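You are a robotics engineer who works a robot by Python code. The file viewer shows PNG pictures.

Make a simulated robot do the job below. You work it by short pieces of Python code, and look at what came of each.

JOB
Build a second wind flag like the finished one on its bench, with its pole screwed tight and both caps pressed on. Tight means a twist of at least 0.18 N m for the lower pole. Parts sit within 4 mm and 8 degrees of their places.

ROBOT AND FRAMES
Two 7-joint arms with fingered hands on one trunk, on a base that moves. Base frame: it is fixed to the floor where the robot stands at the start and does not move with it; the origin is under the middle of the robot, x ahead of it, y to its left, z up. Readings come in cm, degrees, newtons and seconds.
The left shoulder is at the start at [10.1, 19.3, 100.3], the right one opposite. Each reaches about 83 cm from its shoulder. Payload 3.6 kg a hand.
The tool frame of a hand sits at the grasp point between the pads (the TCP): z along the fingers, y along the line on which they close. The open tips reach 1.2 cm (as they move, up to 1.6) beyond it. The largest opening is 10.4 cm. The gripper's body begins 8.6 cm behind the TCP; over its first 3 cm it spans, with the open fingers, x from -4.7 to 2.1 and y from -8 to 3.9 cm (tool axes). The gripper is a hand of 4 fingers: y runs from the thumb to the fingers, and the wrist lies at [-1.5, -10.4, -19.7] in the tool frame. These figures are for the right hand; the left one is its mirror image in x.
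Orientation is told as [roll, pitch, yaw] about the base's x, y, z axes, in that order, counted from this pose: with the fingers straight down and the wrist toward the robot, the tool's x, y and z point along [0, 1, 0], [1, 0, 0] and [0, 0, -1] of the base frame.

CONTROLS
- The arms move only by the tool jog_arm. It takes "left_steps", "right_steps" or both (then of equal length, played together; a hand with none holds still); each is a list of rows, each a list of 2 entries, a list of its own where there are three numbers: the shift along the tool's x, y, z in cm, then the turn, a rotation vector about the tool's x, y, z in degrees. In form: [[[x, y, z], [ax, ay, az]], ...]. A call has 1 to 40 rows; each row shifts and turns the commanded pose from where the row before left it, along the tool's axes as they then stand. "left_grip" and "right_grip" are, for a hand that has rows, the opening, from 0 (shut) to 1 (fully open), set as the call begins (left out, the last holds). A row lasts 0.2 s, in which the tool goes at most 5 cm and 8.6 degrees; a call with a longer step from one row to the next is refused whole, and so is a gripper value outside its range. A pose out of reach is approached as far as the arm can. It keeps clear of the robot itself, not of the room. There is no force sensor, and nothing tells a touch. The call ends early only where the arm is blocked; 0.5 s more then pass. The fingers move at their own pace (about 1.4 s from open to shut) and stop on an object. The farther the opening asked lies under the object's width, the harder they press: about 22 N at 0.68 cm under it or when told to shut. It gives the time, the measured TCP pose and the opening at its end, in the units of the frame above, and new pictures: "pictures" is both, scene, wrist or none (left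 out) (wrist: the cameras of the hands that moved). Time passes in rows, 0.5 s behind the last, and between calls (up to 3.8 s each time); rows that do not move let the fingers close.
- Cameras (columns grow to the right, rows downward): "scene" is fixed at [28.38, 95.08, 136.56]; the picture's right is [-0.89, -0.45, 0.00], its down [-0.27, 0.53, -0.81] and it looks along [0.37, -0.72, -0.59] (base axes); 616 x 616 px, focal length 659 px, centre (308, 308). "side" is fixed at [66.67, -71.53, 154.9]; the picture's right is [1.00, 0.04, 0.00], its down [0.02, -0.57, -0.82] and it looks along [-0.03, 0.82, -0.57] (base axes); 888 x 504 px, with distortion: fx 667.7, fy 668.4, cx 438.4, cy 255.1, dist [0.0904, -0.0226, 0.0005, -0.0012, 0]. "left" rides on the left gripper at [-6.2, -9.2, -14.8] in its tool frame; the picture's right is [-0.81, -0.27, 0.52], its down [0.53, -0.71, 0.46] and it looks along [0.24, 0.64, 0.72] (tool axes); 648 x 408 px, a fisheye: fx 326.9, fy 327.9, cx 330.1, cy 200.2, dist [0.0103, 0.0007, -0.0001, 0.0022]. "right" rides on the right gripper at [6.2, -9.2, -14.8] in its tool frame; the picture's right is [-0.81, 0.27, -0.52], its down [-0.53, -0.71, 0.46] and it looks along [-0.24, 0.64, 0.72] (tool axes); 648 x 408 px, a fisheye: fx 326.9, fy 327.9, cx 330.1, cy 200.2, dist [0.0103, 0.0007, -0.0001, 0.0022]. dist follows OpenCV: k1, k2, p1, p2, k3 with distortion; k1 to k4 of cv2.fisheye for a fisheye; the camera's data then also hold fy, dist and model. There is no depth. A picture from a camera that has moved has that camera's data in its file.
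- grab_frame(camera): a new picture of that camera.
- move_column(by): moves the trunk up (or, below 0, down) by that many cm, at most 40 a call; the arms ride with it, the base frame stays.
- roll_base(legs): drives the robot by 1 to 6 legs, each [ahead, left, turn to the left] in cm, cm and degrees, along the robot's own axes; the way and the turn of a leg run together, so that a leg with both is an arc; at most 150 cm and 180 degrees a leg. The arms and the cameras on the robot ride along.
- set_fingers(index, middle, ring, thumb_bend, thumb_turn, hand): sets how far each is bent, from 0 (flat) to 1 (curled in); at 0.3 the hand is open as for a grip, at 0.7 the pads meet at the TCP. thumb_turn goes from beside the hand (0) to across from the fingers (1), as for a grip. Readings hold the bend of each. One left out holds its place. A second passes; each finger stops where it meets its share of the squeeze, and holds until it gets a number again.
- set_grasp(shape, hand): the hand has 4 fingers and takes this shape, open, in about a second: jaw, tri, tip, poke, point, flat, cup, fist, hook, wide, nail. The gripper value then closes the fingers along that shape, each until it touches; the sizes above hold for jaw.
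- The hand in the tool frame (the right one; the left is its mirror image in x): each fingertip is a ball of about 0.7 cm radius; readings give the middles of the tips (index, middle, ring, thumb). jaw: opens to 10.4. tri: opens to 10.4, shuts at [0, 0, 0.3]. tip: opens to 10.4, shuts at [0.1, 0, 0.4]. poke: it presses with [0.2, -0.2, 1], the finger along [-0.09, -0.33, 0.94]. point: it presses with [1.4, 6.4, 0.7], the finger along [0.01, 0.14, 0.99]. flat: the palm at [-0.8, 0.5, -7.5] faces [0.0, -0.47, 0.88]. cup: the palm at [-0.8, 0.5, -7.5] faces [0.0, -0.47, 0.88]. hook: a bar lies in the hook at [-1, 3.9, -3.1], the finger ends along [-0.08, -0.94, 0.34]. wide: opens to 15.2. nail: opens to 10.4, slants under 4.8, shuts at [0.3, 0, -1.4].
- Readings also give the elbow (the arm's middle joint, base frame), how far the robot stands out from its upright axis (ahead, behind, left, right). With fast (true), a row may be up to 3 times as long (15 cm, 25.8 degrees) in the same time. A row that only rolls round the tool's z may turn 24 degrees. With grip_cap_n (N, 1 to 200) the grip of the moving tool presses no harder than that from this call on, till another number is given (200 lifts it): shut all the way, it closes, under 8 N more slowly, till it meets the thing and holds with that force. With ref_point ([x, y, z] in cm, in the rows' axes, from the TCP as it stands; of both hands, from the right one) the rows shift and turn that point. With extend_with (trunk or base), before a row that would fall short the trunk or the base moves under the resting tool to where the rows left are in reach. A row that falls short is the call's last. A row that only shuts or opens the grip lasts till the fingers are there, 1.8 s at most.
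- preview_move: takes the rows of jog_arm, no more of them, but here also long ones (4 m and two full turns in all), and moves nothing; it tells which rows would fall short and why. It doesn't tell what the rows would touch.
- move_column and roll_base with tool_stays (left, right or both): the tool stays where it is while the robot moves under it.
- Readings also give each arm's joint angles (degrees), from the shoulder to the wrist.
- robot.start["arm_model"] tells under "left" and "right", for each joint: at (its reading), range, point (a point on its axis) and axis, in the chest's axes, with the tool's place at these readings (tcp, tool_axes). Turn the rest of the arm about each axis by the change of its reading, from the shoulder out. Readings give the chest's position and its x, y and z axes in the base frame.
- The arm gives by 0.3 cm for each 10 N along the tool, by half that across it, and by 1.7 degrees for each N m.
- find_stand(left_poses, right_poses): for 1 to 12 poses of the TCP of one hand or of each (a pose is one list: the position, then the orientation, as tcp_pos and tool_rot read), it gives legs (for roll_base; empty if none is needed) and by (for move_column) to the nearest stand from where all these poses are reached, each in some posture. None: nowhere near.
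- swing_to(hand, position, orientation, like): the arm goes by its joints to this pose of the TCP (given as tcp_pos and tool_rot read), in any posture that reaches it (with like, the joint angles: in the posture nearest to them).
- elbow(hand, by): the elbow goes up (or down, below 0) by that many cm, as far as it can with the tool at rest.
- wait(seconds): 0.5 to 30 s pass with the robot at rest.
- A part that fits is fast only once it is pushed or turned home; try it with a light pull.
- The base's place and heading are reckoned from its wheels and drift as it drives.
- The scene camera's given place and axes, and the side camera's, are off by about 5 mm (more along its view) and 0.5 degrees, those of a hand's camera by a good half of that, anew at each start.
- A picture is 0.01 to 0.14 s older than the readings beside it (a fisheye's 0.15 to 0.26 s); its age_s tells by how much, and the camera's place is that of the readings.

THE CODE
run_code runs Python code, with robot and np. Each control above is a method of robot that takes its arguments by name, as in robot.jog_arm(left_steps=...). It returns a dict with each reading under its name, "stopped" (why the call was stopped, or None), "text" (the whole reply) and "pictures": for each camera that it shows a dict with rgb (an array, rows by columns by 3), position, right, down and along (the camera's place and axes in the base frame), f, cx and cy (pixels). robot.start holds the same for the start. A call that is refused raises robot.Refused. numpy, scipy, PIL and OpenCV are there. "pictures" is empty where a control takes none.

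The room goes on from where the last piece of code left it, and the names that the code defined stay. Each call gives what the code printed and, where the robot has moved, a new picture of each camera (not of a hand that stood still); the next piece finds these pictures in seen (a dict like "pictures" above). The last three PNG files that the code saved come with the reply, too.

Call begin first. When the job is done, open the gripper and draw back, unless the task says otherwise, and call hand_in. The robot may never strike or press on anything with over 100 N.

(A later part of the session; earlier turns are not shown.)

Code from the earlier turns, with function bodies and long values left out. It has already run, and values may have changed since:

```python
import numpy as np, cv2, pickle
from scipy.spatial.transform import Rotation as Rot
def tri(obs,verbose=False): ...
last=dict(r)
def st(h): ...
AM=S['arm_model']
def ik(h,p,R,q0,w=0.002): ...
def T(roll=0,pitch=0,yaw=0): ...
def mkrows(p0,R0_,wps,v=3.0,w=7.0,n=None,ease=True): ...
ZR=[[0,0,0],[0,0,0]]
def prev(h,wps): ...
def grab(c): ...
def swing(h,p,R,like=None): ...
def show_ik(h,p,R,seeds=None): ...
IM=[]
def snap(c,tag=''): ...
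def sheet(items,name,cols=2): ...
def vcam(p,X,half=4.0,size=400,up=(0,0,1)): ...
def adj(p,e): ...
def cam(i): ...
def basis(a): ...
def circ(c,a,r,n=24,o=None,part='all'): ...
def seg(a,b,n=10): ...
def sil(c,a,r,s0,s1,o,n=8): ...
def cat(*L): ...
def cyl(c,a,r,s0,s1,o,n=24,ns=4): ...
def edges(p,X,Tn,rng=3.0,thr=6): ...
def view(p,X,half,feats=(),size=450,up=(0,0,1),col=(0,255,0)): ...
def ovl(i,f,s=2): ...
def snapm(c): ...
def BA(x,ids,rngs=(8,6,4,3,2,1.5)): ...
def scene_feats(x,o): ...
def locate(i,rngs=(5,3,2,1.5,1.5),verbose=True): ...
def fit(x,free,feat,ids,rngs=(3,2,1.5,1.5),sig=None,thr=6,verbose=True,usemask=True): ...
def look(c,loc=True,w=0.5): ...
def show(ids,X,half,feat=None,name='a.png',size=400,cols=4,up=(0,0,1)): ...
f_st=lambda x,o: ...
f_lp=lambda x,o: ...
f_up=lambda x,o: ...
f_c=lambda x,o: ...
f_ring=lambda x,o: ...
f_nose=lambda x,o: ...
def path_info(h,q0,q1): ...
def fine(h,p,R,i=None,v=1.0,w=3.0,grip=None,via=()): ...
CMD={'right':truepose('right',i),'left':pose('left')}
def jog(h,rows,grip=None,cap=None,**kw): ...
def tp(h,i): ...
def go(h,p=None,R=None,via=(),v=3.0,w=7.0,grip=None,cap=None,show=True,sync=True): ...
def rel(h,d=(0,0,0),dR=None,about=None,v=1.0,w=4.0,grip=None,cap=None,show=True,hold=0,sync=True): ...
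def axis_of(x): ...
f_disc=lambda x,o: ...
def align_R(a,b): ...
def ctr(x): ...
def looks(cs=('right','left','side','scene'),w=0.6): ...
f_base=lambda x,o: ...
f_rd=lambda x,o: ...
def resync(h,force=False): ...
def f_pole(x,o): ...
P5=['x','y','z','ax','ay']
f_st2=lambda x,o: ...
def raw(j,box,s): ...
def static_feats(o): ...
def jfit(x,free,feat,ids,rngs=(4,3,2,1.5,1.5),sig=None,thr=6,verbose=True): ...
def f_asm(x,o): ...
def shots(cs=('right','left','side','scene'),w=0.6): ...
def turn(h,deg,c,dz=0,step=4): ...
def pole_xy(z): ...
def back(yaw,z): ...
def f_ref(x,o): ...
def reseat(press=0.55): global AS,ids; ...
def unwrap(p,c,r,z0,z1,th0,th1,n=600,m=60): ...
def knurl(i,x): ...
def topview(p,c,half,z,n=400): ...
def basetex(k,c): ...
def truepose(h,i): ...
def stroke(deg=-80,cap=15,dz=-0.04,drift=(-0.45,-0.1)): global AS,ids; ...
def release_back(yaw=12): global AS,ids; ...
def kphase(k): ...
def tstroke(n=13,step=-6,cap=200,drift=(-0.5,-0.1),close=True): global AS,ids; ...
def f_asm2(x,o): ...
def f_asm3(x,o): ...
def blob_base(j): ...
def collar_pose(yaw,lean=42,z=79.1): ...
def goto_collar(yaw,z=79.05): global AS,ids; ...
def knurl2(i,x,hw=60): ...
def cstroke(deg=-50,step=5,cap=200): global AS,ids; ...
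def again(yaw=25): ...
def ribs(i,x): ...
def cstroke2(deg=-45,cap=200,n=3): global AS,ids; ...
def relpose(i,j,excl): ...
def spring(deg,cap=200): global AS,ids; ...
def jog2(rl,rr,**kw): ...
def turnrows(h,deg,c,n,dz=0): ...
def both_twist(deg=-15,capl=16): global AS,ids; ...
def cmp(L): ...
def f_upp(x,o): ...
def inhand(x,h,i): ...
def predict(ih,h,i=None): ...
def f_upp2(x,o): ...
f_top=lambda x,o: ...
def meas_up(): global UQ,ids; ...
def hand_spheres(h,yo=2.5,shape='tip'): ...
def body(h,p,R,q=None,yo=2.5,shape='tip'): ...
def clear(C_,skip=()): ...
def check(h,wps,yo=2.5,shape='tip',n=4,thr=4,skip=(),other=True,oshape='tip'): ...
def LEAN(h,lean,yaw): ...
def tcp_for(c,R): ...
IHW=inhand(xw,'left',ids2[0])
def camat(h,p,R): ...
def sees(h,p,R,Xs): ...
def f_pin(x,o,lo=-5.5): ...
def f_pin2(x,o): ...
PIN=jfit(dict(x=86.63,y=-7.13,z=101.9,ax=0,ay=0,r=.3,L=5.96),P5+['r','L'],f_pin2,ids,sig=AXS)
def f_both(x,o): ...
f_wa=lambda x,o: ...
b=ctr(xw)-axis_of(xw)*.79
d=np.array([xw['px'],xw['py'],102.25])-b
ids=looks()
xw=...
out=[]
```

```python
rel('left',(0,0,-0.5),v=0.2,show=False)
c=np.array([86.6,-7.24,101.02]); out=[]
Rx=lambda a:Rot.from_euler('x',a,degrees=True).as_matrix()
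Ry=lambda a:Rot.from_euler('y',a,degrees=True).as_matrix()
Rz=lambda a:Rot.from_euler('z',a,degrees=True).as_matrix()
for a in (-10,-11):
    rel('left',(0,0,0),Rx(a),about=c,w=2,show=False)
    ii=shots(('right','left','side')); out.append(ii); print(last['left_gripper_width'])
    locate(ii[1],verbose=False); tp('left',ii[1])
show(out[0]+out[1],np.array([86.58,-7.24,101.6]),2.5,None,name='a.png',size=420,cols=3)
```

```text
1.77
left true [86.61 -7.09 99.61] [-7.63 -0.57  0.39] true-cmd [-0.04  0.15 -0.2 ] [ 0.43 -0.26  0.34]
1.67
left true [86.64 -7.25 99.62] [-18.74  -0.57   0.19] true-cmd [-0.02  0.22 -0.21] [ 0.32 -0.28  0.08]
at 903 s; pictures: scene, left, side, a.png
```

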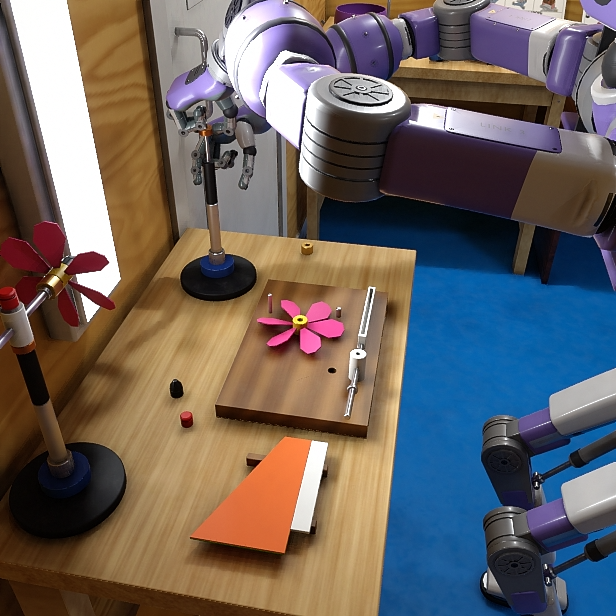

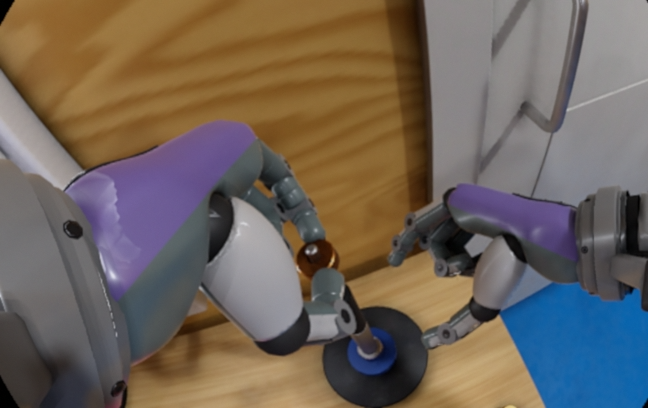

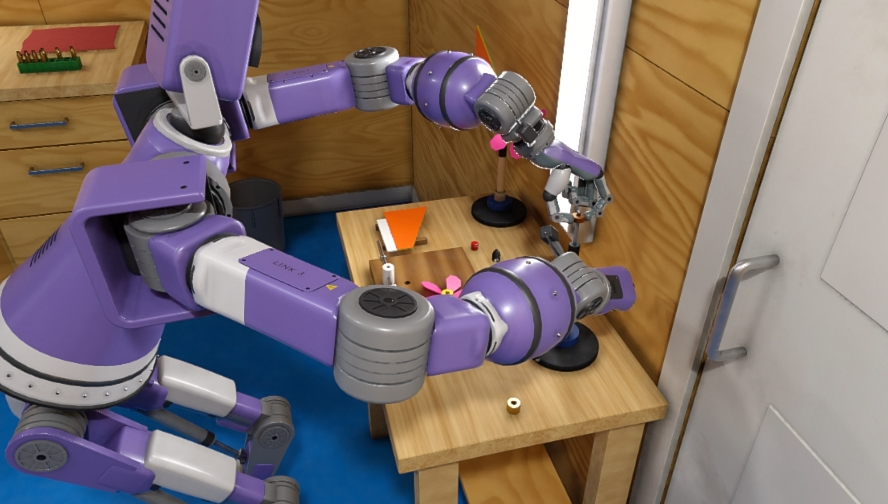

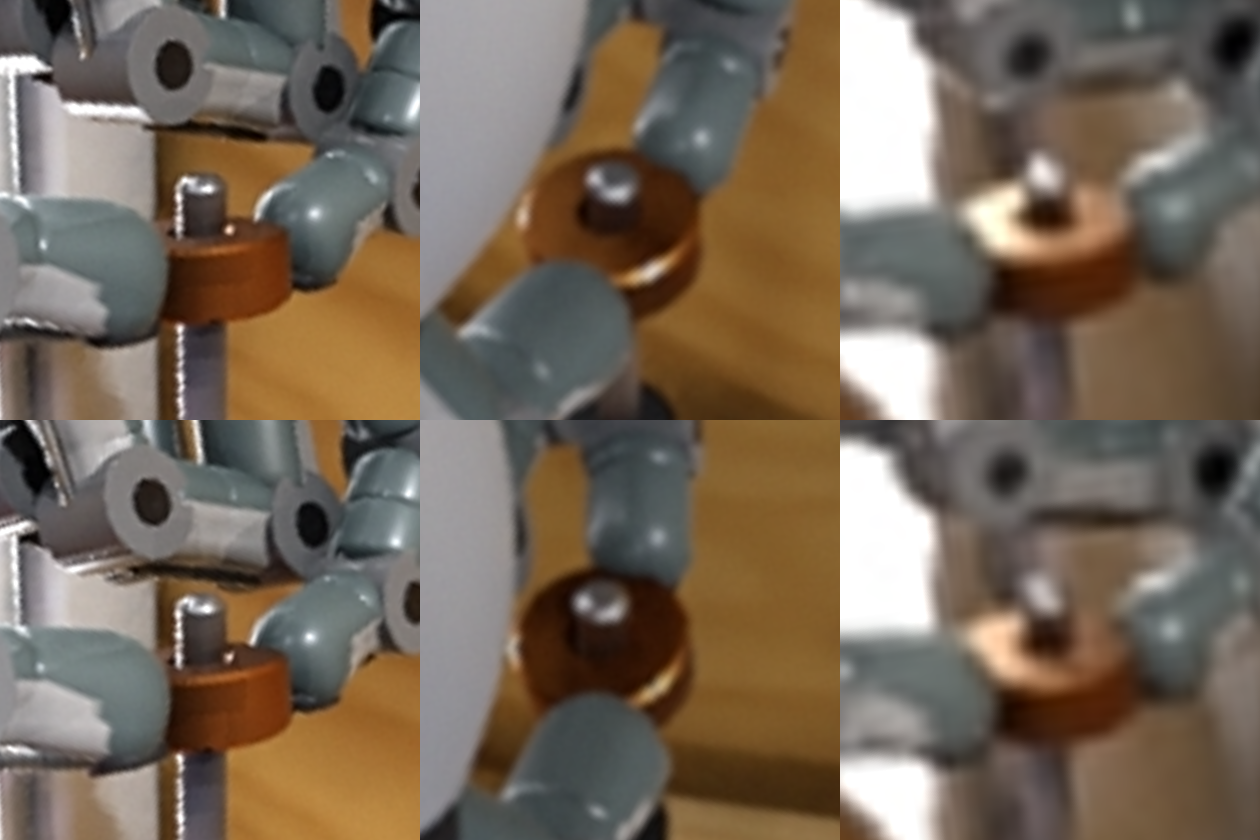

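```python
rel('left',(0,0,0),Rx(-4),about=c,w=2,show=False)
rel('left',(0,-0.03,0),Rx(6),about=c,w=2,show=False)
out=[]
for dz in (1.5,1.5,1.3):
    rel('left',(0,0,-dz),v=0.3,show=False)
    ii=shots(('right','left','side')); out.append(ii); print(last['left_gripper_width'])
    locate(ii[1],verbose=False); p,R=tp('left',ii[1])
    if (p-CMD['left'][0])[2]>0.1: break
show(sum(out,[]),np.array([86.58,-7.24,99.2]),4,None,name='a.png',size=400,cols=3)
```

```text
1.69
left true [86.75 -7.35 98.03] [-16.63  -0.4    0.17] true-cmd [ 0.1   0.11 -0.29] [ 0.43 -0.11  0.08]
1.65
left true [86.67 -7.35 96.66] [-16.67  -0.55   0.12] true-cmd [ 0.01  0.11 -0.16] [ 0.39 -0.25  0.03]
1.65
left true [86.69 -7.34 95.36] [-16.63  -0.59   0.26] true-cmd [ 0.03  0.12 -0.16] [ 0.44 -0.29  0.17]
at 912 s; pictures: scene, left, side, a.png
```

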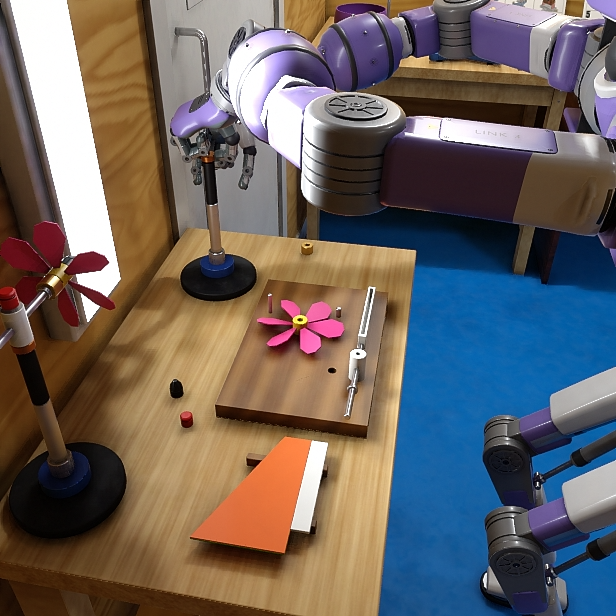

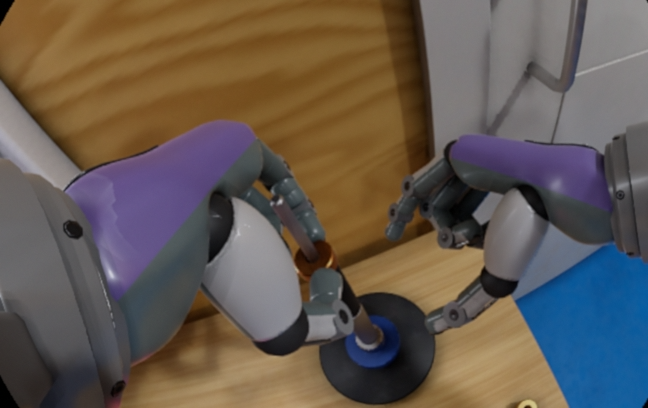

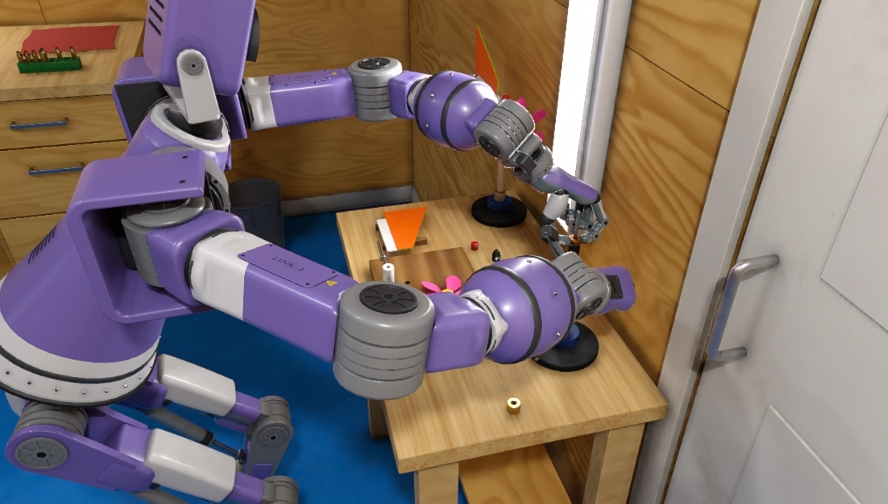

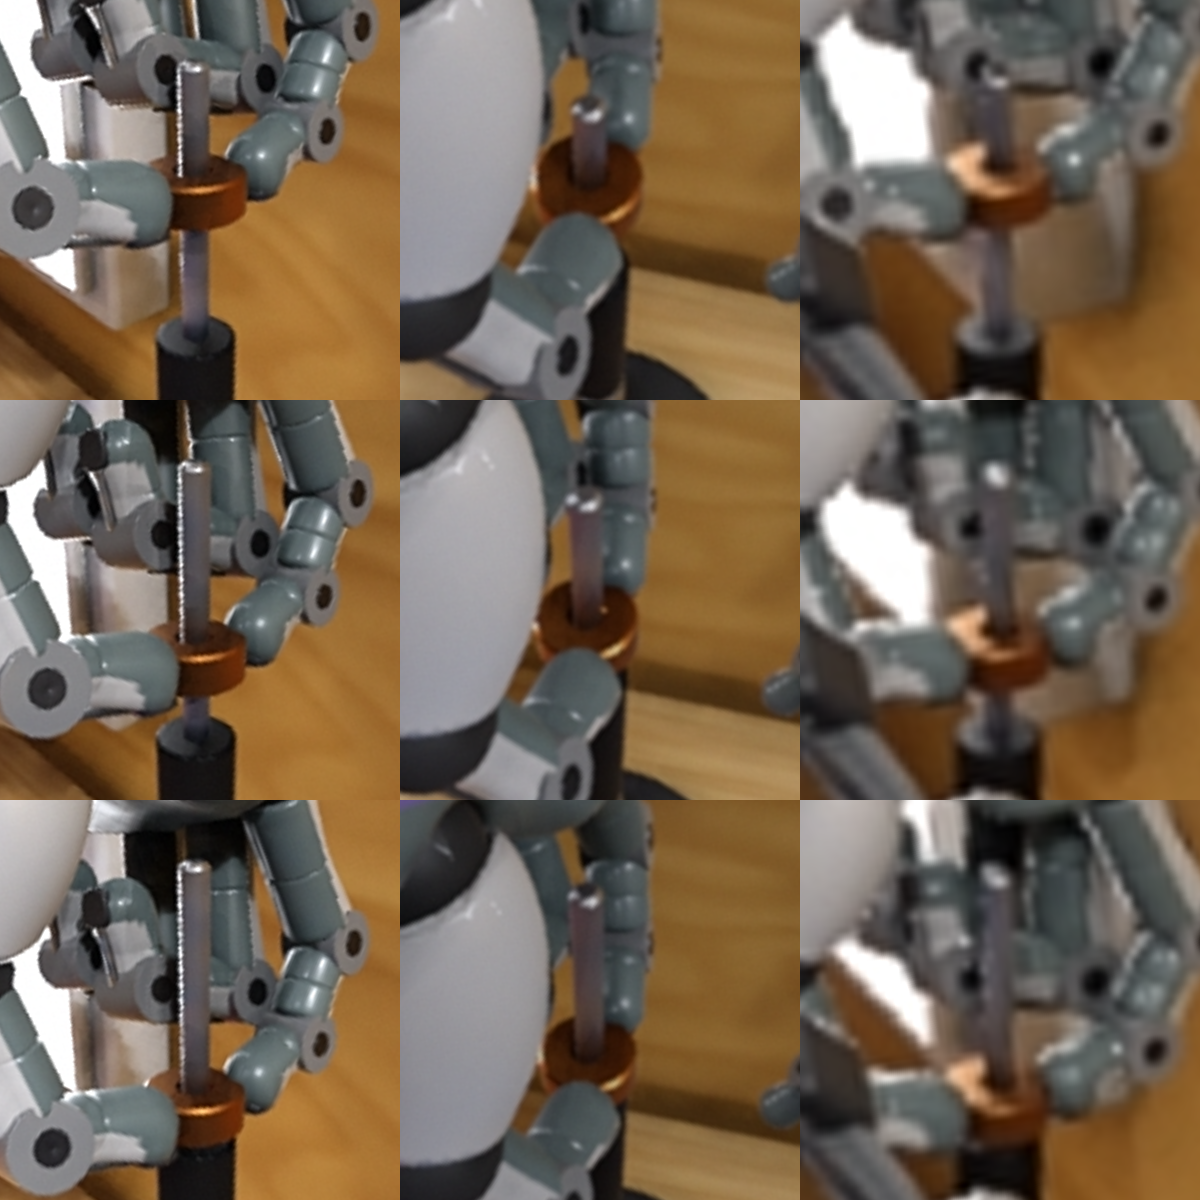

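```python
rel('left',(0,0,-0.2),v=0.2,show=False)
jog('left',[ZR],grip=0.36,cap=10); jog('left',[ZR]*2)
rel('left',(0,4.0,1.0),v=0.7,show=False)
go('left',(82,8,100),T(roll=-10),v=2)
ids=looks()
xw=jfit(dict(x=86.6,y=-7.2,z=96.75,ax=0,ay=0,px=PIN['x'],py=PIN['y']),P5+['px','py'],f_both,ids,sig={'ax':.1,'ay':.1,'px':.05,'py':.05})
show(ids,np.array([86.58,-7.24,98.5]),4,None,name='a.png',size=420,cols=4)
```

```text
left p [82.07  8.38 99.67] rpy [-9.6 -0.4  0.4] w 3.73 q [130.4  31.7 -85.8  98.   66.4 -75.4  72.7] elb [ 58.03  38.18 114.98]
loc 933 right [ 0.19 -0.02 -0.01 -0.05 -0.14  0.3 ] n 197 / 218
loc 934 left [ 0.06  0.12  0.19 -0.07  0.14  0.06] n 208 / 229
{'x': 86.627, 'y': -7.103, 'z': 96.722, 'ax': -0.019, 'ay': -0.012, 'px': 86.611, 'py': -7.209} sd 0.014 med 0.24 n 1305 / 1576
at 920 s; pictures: scene, left, side, a.png
```

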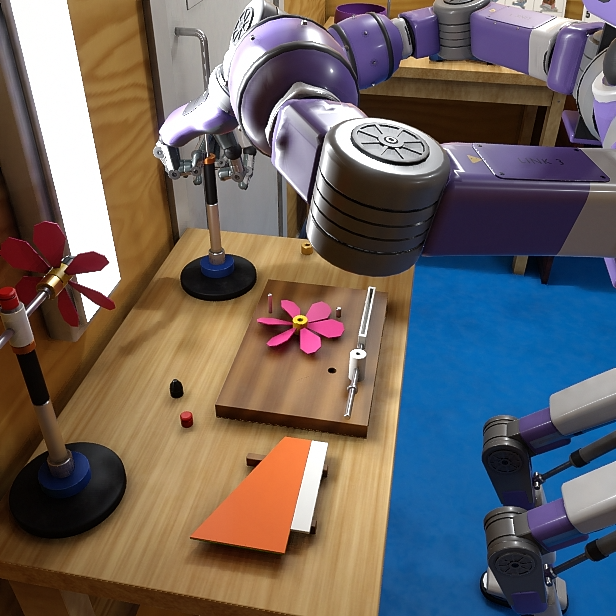

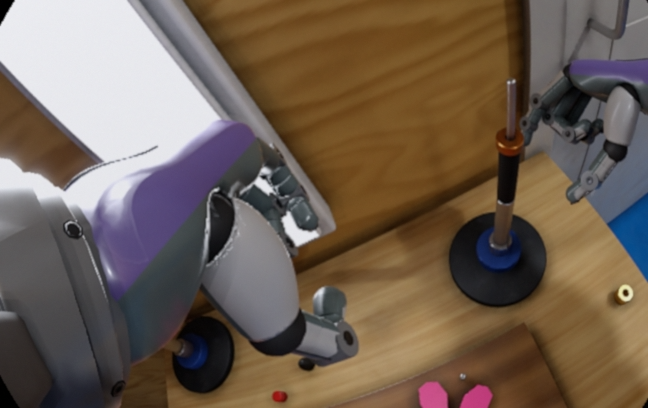

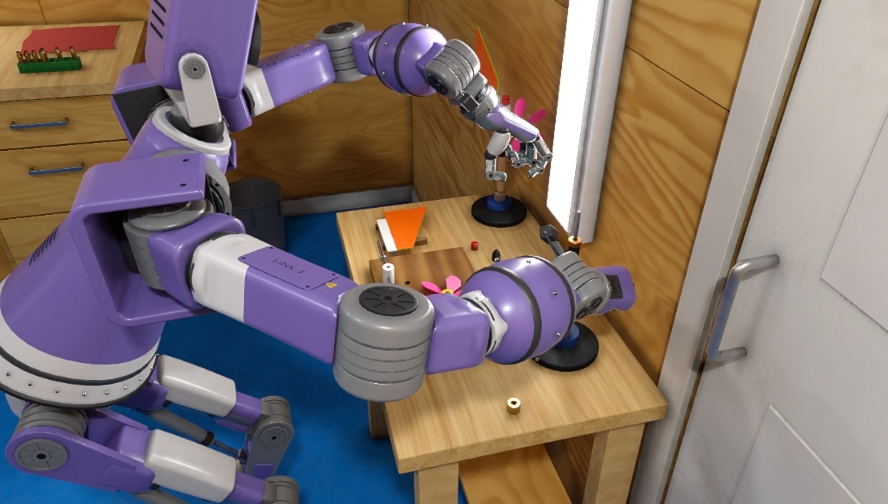

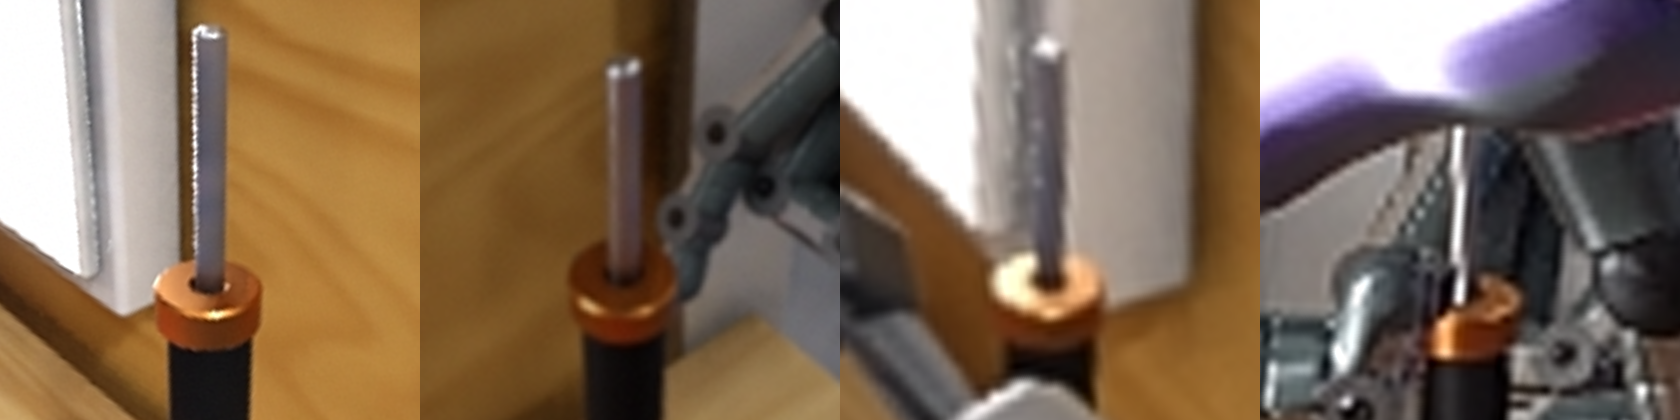

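```python
print(AM['left']['range']); print(AM['right']['range'])
check('left',[((76,22,98),T()),((72,35,88),T(yaw=0))],yo=3)
sees('left',(72,35,88),T(),[(63,29,76),(75,45,76),(63,45,76),(60,15.6,80)])
for yw in (-60,-30,0,30,60,90,110,130):
    print(yw,end=' '); show_ik('right',(60,15.64,80.2),T(yaw=yw),[last['right_joint angles']])
for yw in (-60,-45,-30,-15,0,15,30,45,60,75,90):
    print(yw,end=' '); show_ik('right',(86.6,-7.2,106),T(yaw=yw),[last['right_joint angles']])
sheet([IM[i]['rgb'] for i in (7,8,9,15)],'a.png',2)
```

```text
[[-66.0, 170.0], [-23.0, 147.0], [-147.0, 147.0], [2.0, 144.0], [-164.0, 164.0], [-115.0, 115.0], [-172.0, 172.0]]
[[-66.0, 170.0], [-23.0, 147.0], [-147.0, 147.0], [2.0, 144.0], [-164.0, 164.0], [-115.0, 115.0], [-172.0, 172.0]]
[76. 22. 98.] q [132.  54. -88. 117.  66. -80.  65.] err 0.00 {}
[72. 35. 88.] q [121.  79. -95. 122.  58. -60.  53.] err 0.00 {}
cam [ 63.1  28.5 102.8] [(512, 370, 'ok', 26.8), (301, 324, 'masked', 33.6), (335, 441, 'OUT', 31.4), (693, 291, 'OUT', 26.4)]
-60 right [ 131.  -20. -116.   91.   91.  -97.  169.] err 0.00 elb [ 58.15  -1.15 113.62]
-30 right [ 134.  -16. -118.  106.   75.  -90.  153.] err 0.00 elb [ 58.85  -3.39 115.32]
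0 right [ 123.   -2. -111.  118.   49.  -92.  126.] err 0.00 elb [ 60.97 -10.63 109.67]
30 right [ 114.   12. -105.  123.   37.  -79.   91.] err 0.00 elb [ 60.58 -17.86 105.55]
60 right [ 114.   20. -103.  121.   45.  -55.   55.] err 0.00 elb [ 59.7  -22.34 105.47]
90 right [ 124.   19. -113.  111.   80.  -32.    6.] err 0.00 elb [ 60.3  -21.69 110.57]
110 right [ 118.   18. -105.  103.  103.  -43.  -35.] err 0.00 elb [ 60.28 -21.17 107.61]
130 right [113.  14. -98.  93. 113. -58. -61.] err 0.00 elb [ 60.41 -18.84 105.34]
-60 right [ 156.    7. -126.   61.   98.  -91.  102.] err 0.00 elb [ 56.69 -15.95 126.65]
-45 right [ 158.   14. -122.   71.   93.  -84.   93.] err 0.00 elb [ 55.93 -19.37 127.17]
-30 right [ 157.   20. -119.   77.   88.  -78.   83.] err 0.00 elb [ 55.32 -22.66 126.77]
-15 right [ 156.   26. -115.   81.   87.  -71.   69.] err 0.00 elb [ 54.79 -25.52 125.84]
0 right [ 155.   30. -113.   82.   89.  -65.   53.] err 0.00 elb [ 54.36 -27.73 124.71]
15 right [ 152.   33. -109.   81.   95.  -60.   33.] err 0.00 elb [ 54.21 -29.19 123.43]
30 right [ 148.   35. -105.   76.  104.  -59.   11.] err 0.00 elb [ 54.58 -29.85 121.87]
45 right [144.  34. -99.  69. 112. -63. -11.] err 0.00 elb [ 55.47 -29.52 120.21]
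60 right [140.  31. -93.  59. 119. -71. -32.] err 0.00 elb [ 56.77 -27.97 118.9 ]
75 right [137.  25. -89.  45. 124. -82. -52.] err 0.00 elb [ 58.33 -24.88 118.22]
90 right [137.  11. -88.  16. 127. -99. -77.] err 0.04 elb [ 60.05 -17.26 118.38]
at 920 s; pictures: a.png
```

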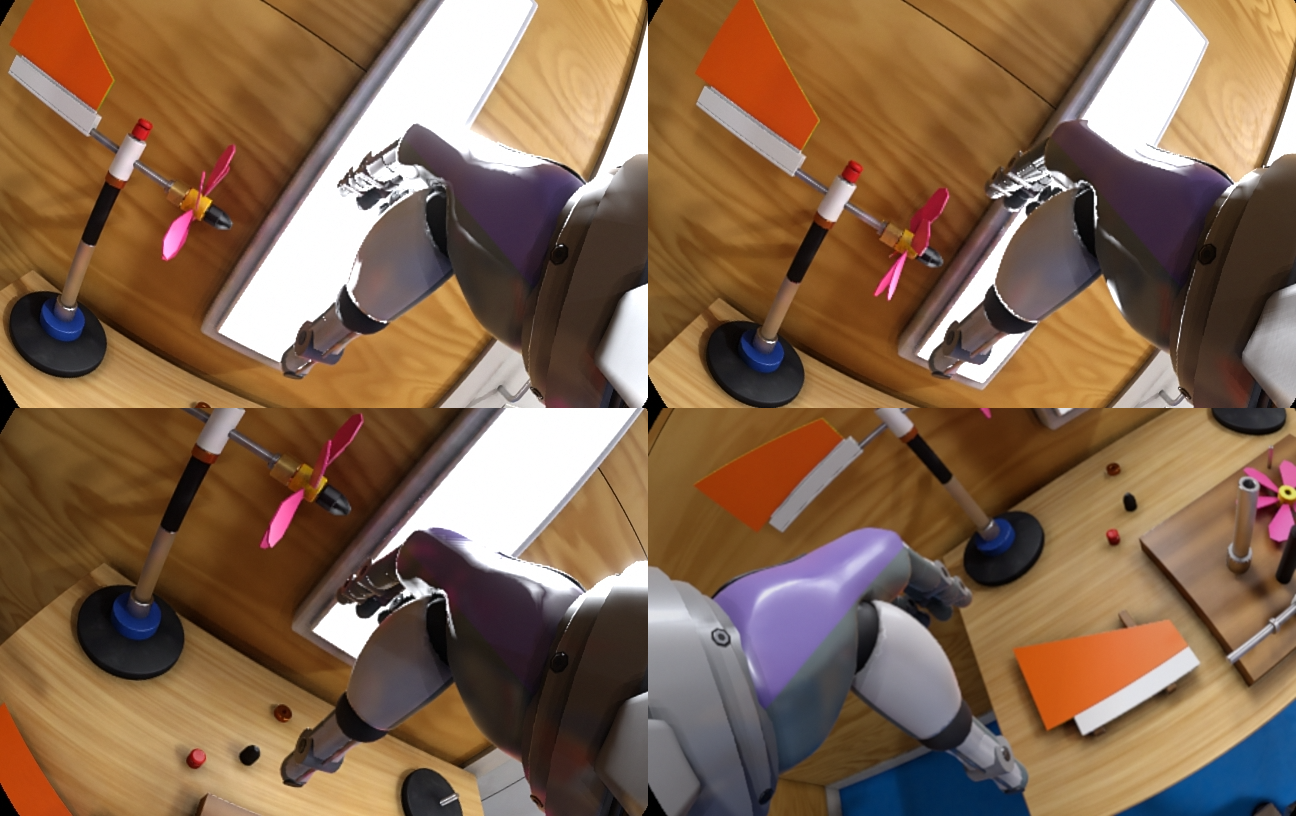

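```python
go('left',(72,38,88),T(),via=[((76,22,98),T())],v=3)
check('right',[((82,-17,92),T(roll=30)),((70,-5,92),T(yaw=20)),((66,12,86),T(yaw=30))],yo=4)
sees('right',(66,12,86),T(yaw=30),[(60,-3,78),(60,15.6,80),(60,27,78)])
sees('right',(68,8,84),T(yaw=0),[(60,-3,78),(60,15.6,80),(60,27,78)])
sees('right',(60,8,86),T(yaw=0),[(60,-3,78),(60,15.6,80),(60,27,78)])
sees('right',(64,6,86),T(yaw=60),[(60,-3,78),(60,15.6,80),(60,27,78)])
sees('right',(66,10,86),T(yaw=90),[(60,-3,78),(60,15.6,80),(60,27,78)])
sees('right',(68,12,86),T(yaw=110),[(60,-3,78),(60,15.6,80),(60,27,78)])
```

```text
left p [72.02 38.28 87.89] rpy [ 0.2 -0.3  0.3] w 3.73 q [115.   82.4 -87.9 119.6  60.7 -57.8  45.9] elb [ 36.9   54.83 110.13]
[ 82. -17.  92.] q [ 136.   63. -112.   97.   96.  -33.   42.] err 0.01 {}
[70. -5. 92.] q [ 145.   50. -113.  129.   62.  -59.   69.] err 0.02 {'pole': (3.5, 2)}
[66. 12. 86.] q [ 132.   19. -109.  121.   51.  -64.   86.] err 0.00 {}
cam [ 54.7  12.8 100.9] [(334, 484, 'OUT', 28.3), (187, 283, 'ok', 21.8), (117, 159, 'ok', 27.5)]
cam [58.6 14.3 98.9] [(375, 435, 'OUT', 27.2), (131, 330, 'ok', 19.0), (-5, 227, 'OUT', 24.5)]
cam [ 50.6  14.3 100.9] [(382, 346, 'ok', 30.2), (192, 230, 'ok', 23.0), (72, 158, 'ok', 27.8)]
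cam [ 53.8   1.  100.9] [(239, 418, 'OUT', 24.1), (226, 164, 'ok', 26.3), (223, 84, 'ok', 35.2)]
cam [ 59.7   0.6 100.9] [(122, 415, 'OUT', 23.2), (246, 186, 'ok', 25.8), (288, 121, 'ok', 35.0)]
cam [ 65.3   1.  100.9] [(44, 336, 'ok', 23.8), (246, 180, 'ok', 26.1), (315, 142, 'ok', 35.1)]
at 923 s; pictures: scene, left, side
```

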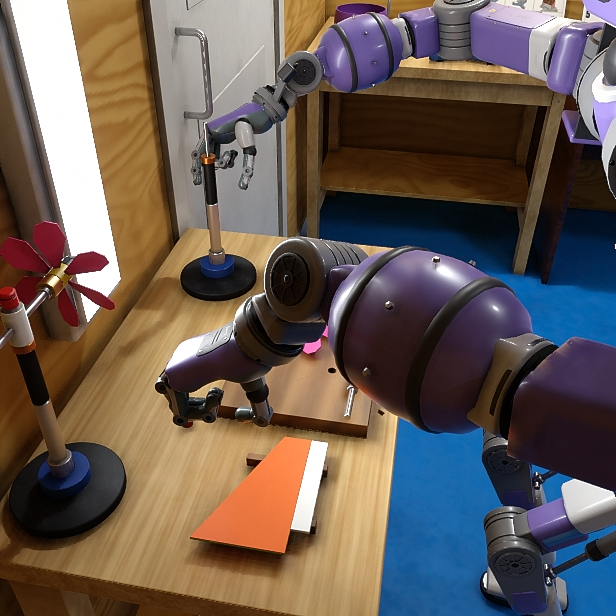

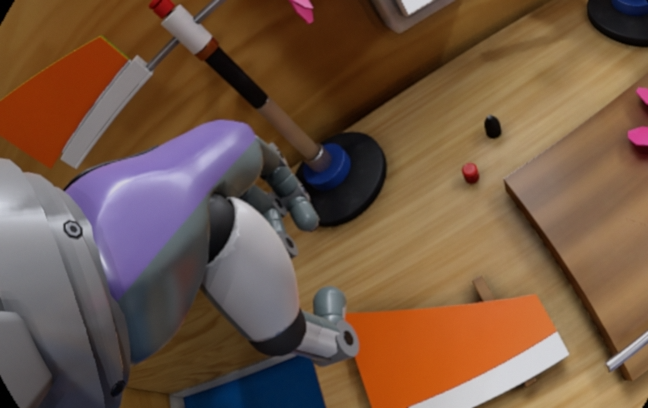

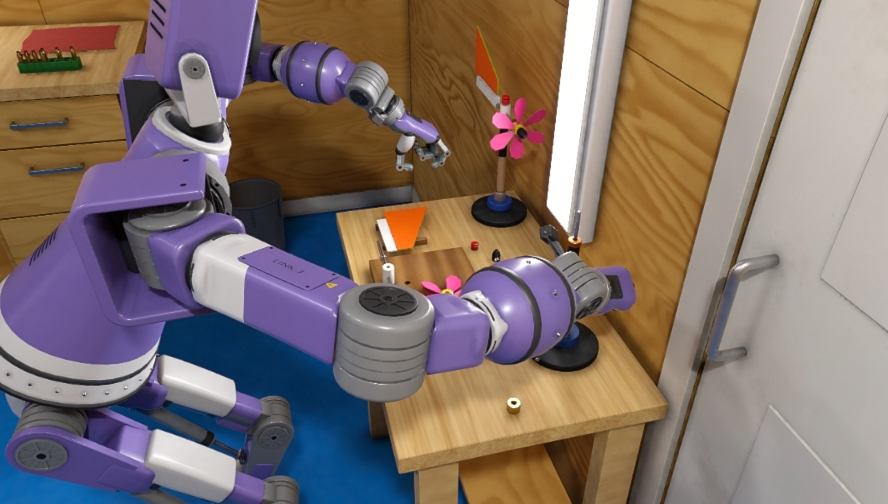

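```python
iL=look('left')
check('left',[((72,33,108),T())],yo=3)
go('left',(72,33,108),T(),v=3)
go('right',(62,8,85),T(yaw=0),via=[((82,-17,92),T(roll=30)),((70,-8,92),T(yaw=10))],v=3)
iA=look('right')
check('right',[((69,10,84),T(yaw=110))],yo=4)
```

```text
loc 937 left [0.03 0.04 0.18 0.   0.03 0.1 ] n 138 / 155
[ 72.  33. 108.] q [137.  69. -74. 114.  81. -89.  44.] err 0.00 {}
left p [ 71.75  33.3  108.04] rpy [ 0.3 -0.2  0.2] w 3.73 q [133.4  69.5 -69.2 114.8  80.1 -90.4  43.8] elb [ 42.89  52.64 114.16]
right p [61.79  8.18 84.8 ] rpy [-0.2  0.   0. ] w 6.19 q [ 133.5   13.3 -110.1  130.7   53.9  -88.6  122.3] elb [ 60.66 -18.72 114.48]
loc 938 right [-0.05 -0.    0.07 -0.14  0.05  0.18] n 144 / 151
[69. 10. 84.] q [118.  24. -94.  89. 115. -59. -54.] err 0.06 {'arm': (3.2, 5)}
at 930 s; pictures: scene, right, left, side
```

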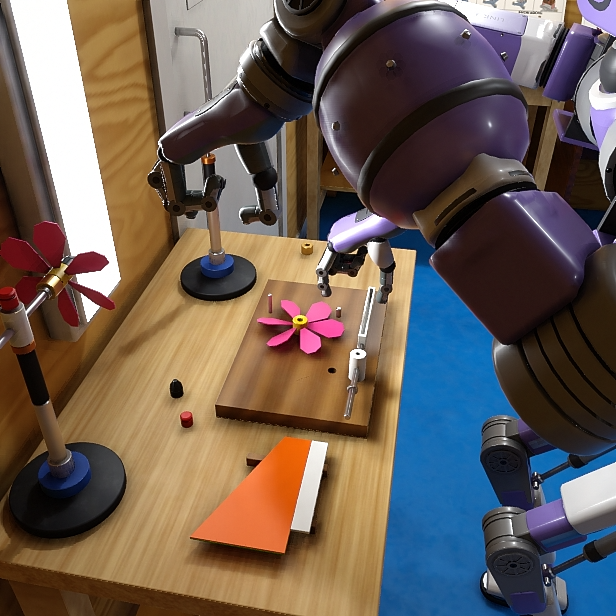

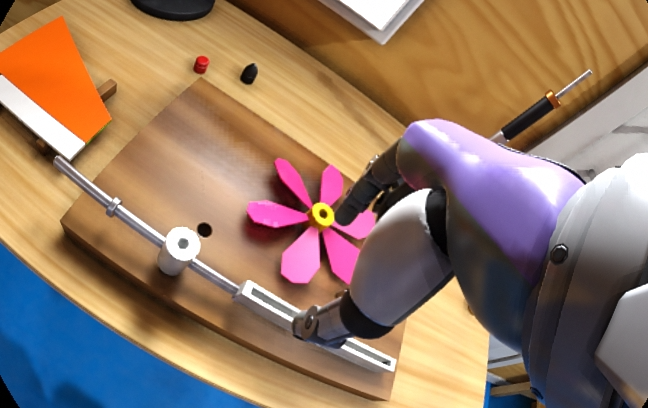

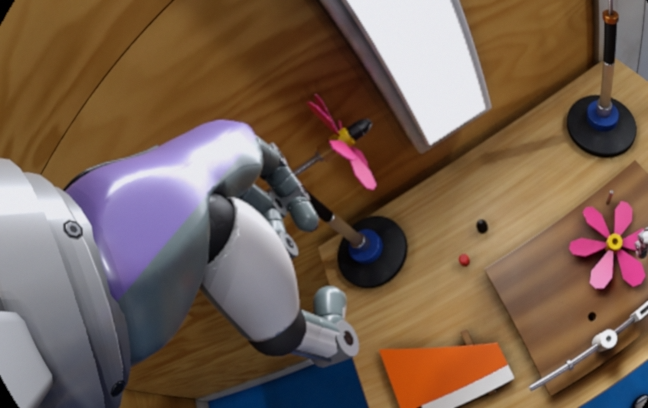

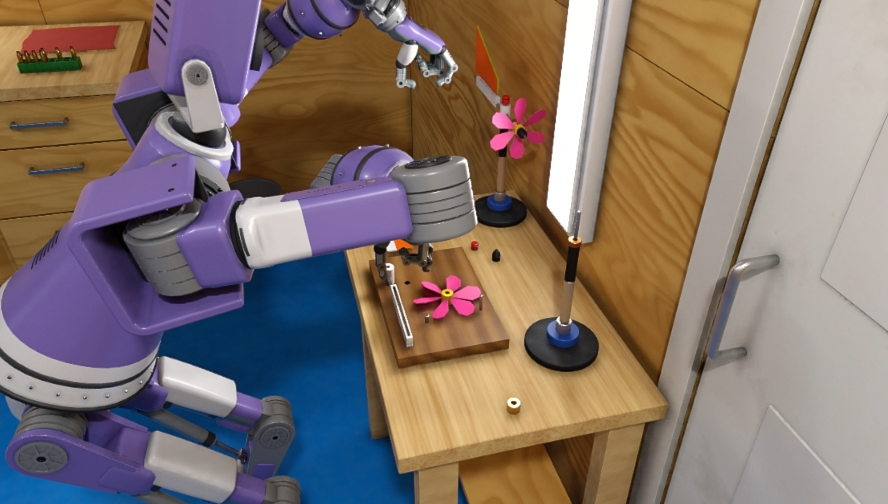

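```python
go('right',(69,10,85),T(yaw=110),v=2,w=7)
ids=looks(); iB=ids[0]
show([iA,iB,ids[3]],np.array([60,15.6,78.5]),4,None,name='a.png',size=520,cols=3)
show([iA,iB,ids[3],iA,iB,ids[3]][:3],np.array([60,23.5,78.5]),5,None,name='b.png',size=520,cols=3)
show([iA,iB,ids[2]],np.array([60,4,78.5]),8,None,name='c.png',size=520,cols=3)
```

```text
right p [68.91 10.12 85.06] rpy [  0.1  -0.1 110.1] w 6.19 q [ 124.4   22.9 -102.3   89.6  122.8  -54.1  -56.7] elb [ 59.9  -23.97 110.32]
loc 939 right [-0.24 -0.13 -0.13 -0.06 -0.2   0.29] n 76 / 84
loc 940 left [ 0.08  0.11  0.29 -0.02  0.09  0.14] n 202 / 236
at 935 s; pictures: scene, right, side, a.png, b.png, c.png
```

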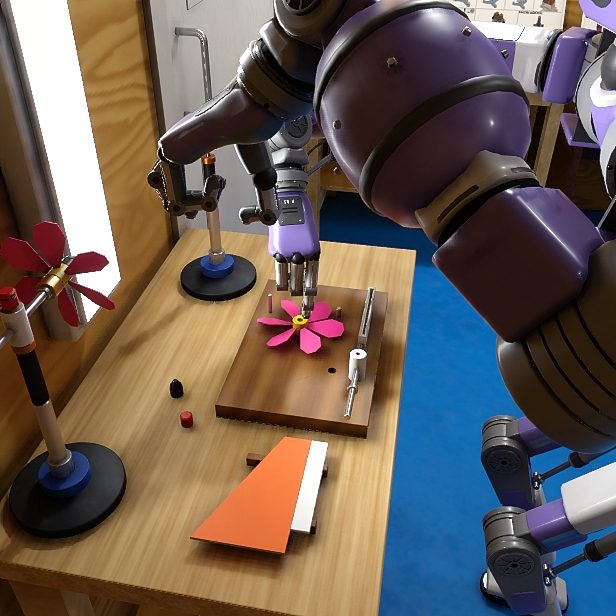

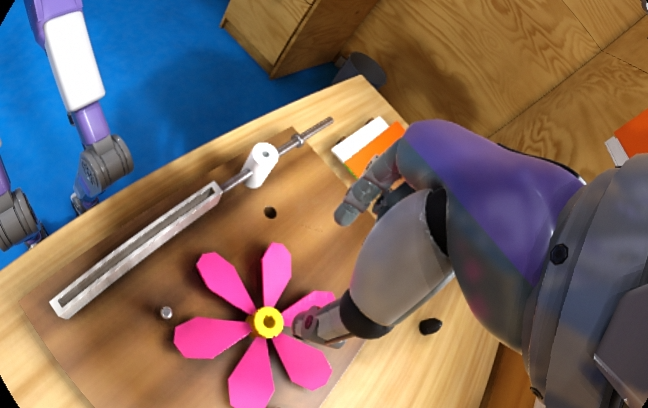

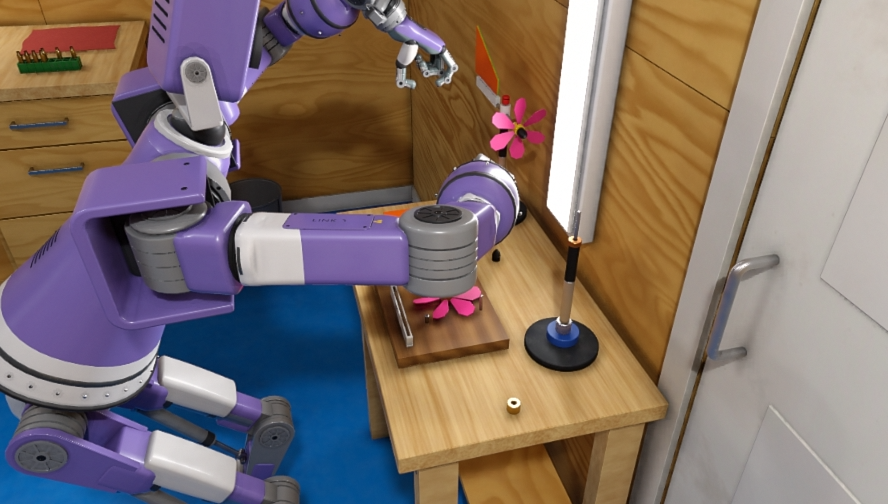

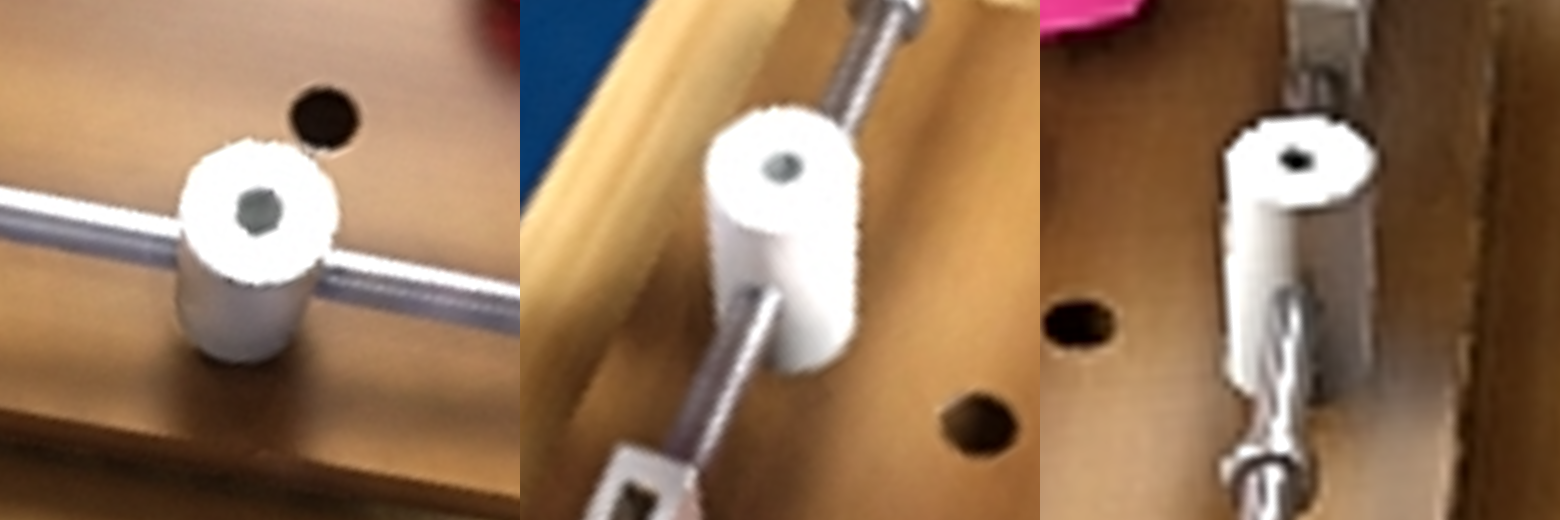

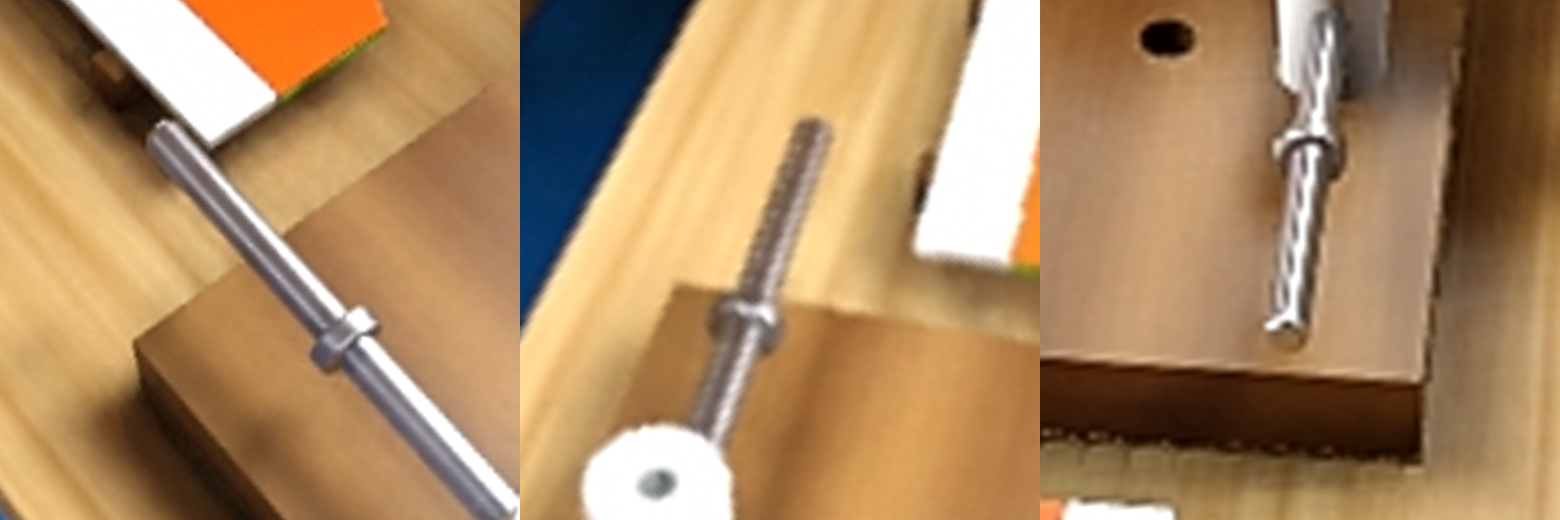

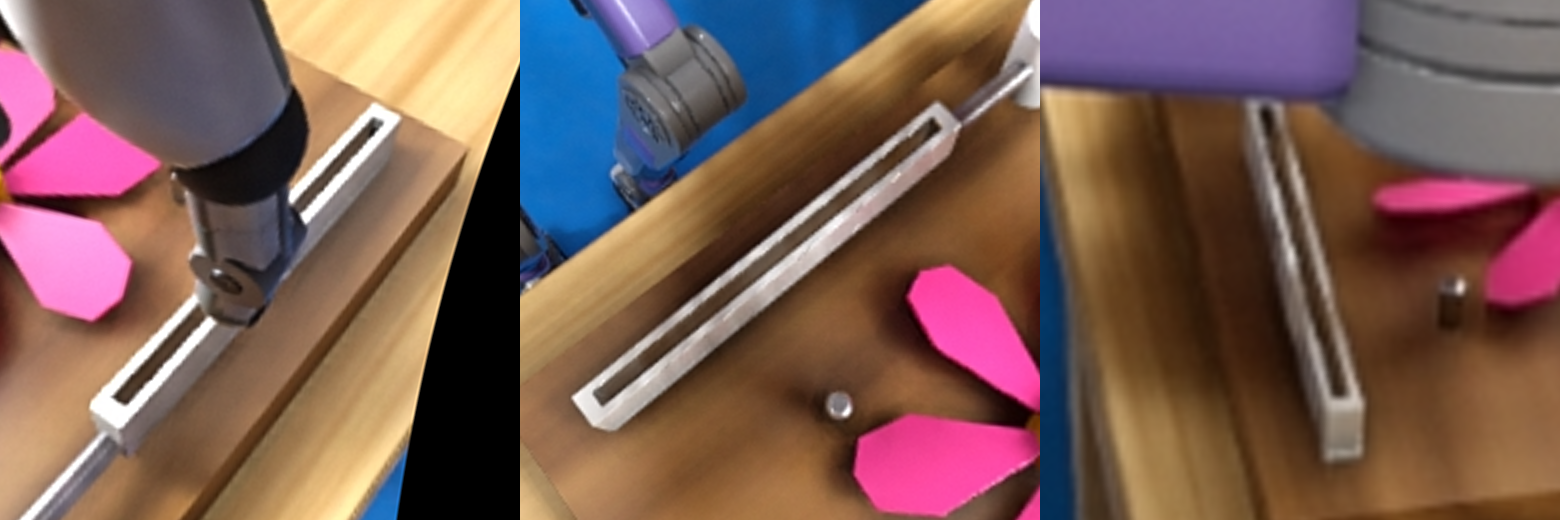

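```python
def aframe(x): return np.array([x['x'],x['y'],x['z']]), Rz(x['psi']*57.29578)@Ry(x['th']*57.29578)@Rx(x['ph']*57.29578)
def boxf(c,M,lo,hi,o,n=(10,2,2),only=None):
    "visible edges of a box given in frame (c,M)"
    ol=M.T@(o-c); lo=np.array(lo,float); hi=np.array(hi,float); out=[]
    vis=lambda k,s: ol[k]>hi[k] if s else ol[k]<lo[k]
    for k in range(3):
        a,b=[j for j in range(3) if j!=k]
        for sa in (0,1):
            for sb in (0,1):
                if vis(a,sa) or vis(b,sb):
                    p=np.zeros(3); p[a]=(lo,hi)[sa][a]; p[b]=(lo,hi)[sb][b]; q=p.copy(); p[k]=lo[k]; q[k]=hi[k]
                    s=np.linspace(0,1,n[k]+2)[1:-1,None]; P=c+(p+(q-p)*s)@M.T; out.append((P,np.tile(M[:,k],(n[k],1))))
    return cat(*out)
def rect(c,M,x0,x1,y0,y1,z,n=(10,1)):
    out=[]
    for (p,q,k) in [((x0,y0),(x1,y0),0),((x0,y1),(x1,y1),0),((x0,y0),(x0,y1),1),((x1,y0),(x1,y1),1)]:
        p=np.r_[p,z]; q=np.r_[q,z]; s=np.linspace(0,1,n[k]+2)[1:-1,None]; out.append((c+(p+(q-p)*s)@M.T,np.tile(M[:,k],(n[k],1))))
    return cat(*out)
AS=dict(hr=1.1,h1=2.0,h0=-2.0,rr=.36,c0=5.6,c1=6.0,cr=.65,end=11.5,b0=-18.5,b1=-4.7,bw=.62,bt=1.1,bb=-.6,sw=.27,s0=-18.1,s1=-5.1)
def f_hub(x,o):
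    s={**AS,**x}; c,M=aframe(x)
    L=[cyl(c,M[:,2],s['hr'],s['h0'],s['h1'],o,24,6)]
    if (o-c)@M[:,2]>s['h1']: L.append(circ(c+M[:,2]*s['h1'],M[:,2],.35,8))
    return cat(*L)
def f_axle(x,o):
    s={**AS,**x}; c,M=aframe(x); a=M[:,0]
    return cat(sil(c,a,s['rr'],1.8,s['c0']-.4,o,6),sil(c,a,s['rr'],s['c1']+.4,s['end']-.1,o,9),cyl(c,a,s['cr'],s['c0'],s['c1'],o,10,1),circ(c+a*s['end'],a,s['rr']-.03,10,o,'far' if (o-c)@a>s['end'] else 'near'))
def f_box(x,o):
    s={**AS,**x}; c,M=aframe(x)
    L=[sil(c,M[:,0],s['rr'],s['b1']+.4,-1.6,o,4),boxf(c,M,[s['b0'],-s['bw'],s['bb']],[s['b1'],s['bw'],s['bt']],o,(14,3,3))]
    if (o-c)@M[:,2]>s['bt']+3: L.append(rect(c,M,s['s0'],s['s1'],-s['sw'],s['sw'],s['bt'],(14,1)))
    return cat(*L)
f_arm=lambda x,o:cat(f_hub(x,o),f_axle(x,o),f_box(x,o))
def vpx(i,X,half,size,u,v): return (vcam(cam(i),np.array(X,float),half,size),u,v)
print('tip',tri([vpx(iA,(60,23.5,78.5),5,520,161,134),vpx(iB,(60,23.5,78.5),5,520,815-520,126),vpx(ids[3],(60,23.5,78.5),5,520,1286-1040,330)]))
print('collar',tri([vpx(iA,(60,23.5,78.5),5,520,345,339),vpx(iB,(60,23.5,78.5),5,520,746-520,323),vpx(ids[3],(60,23.5,78.5),5,520,1310-1040,158)]))
C=(60,4,78.5)
print('box far -u',tri([vpx(iA,C,8,520,401,118),vpx(iB,C,8,520,572-520,398),vpx(ids[2],C,8,520,1323-1040,404)]))
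print('box far +u',tri([vpx(iA,C,8,520,376,101),vpx(iB,C,8,520,592-520,427),vpx(ids[2],C,8,520,1364-1040,399)]))
print('box near -u',tri([vpx(iA,C,8,520,121,426),vpx(iB,C,8,520,936-520,100)]))
print('box near +u',tri([vpx(iA,C,8,520,91,405),vpx(iB,C,8,520,962-520,122)]))
```

```text
tip [59.98 26.45 79.54]
collar [59.99 21.08 78.95]
box far -u [59.43 -3.21 78.84]
box far +u [60.53 -3.28 78.92]
box near -u [59.42 10.8  79.9 ]
box near +u [60.47 10.85 79.87]
at 935 s; pictures: none, as the robot has not moved
```

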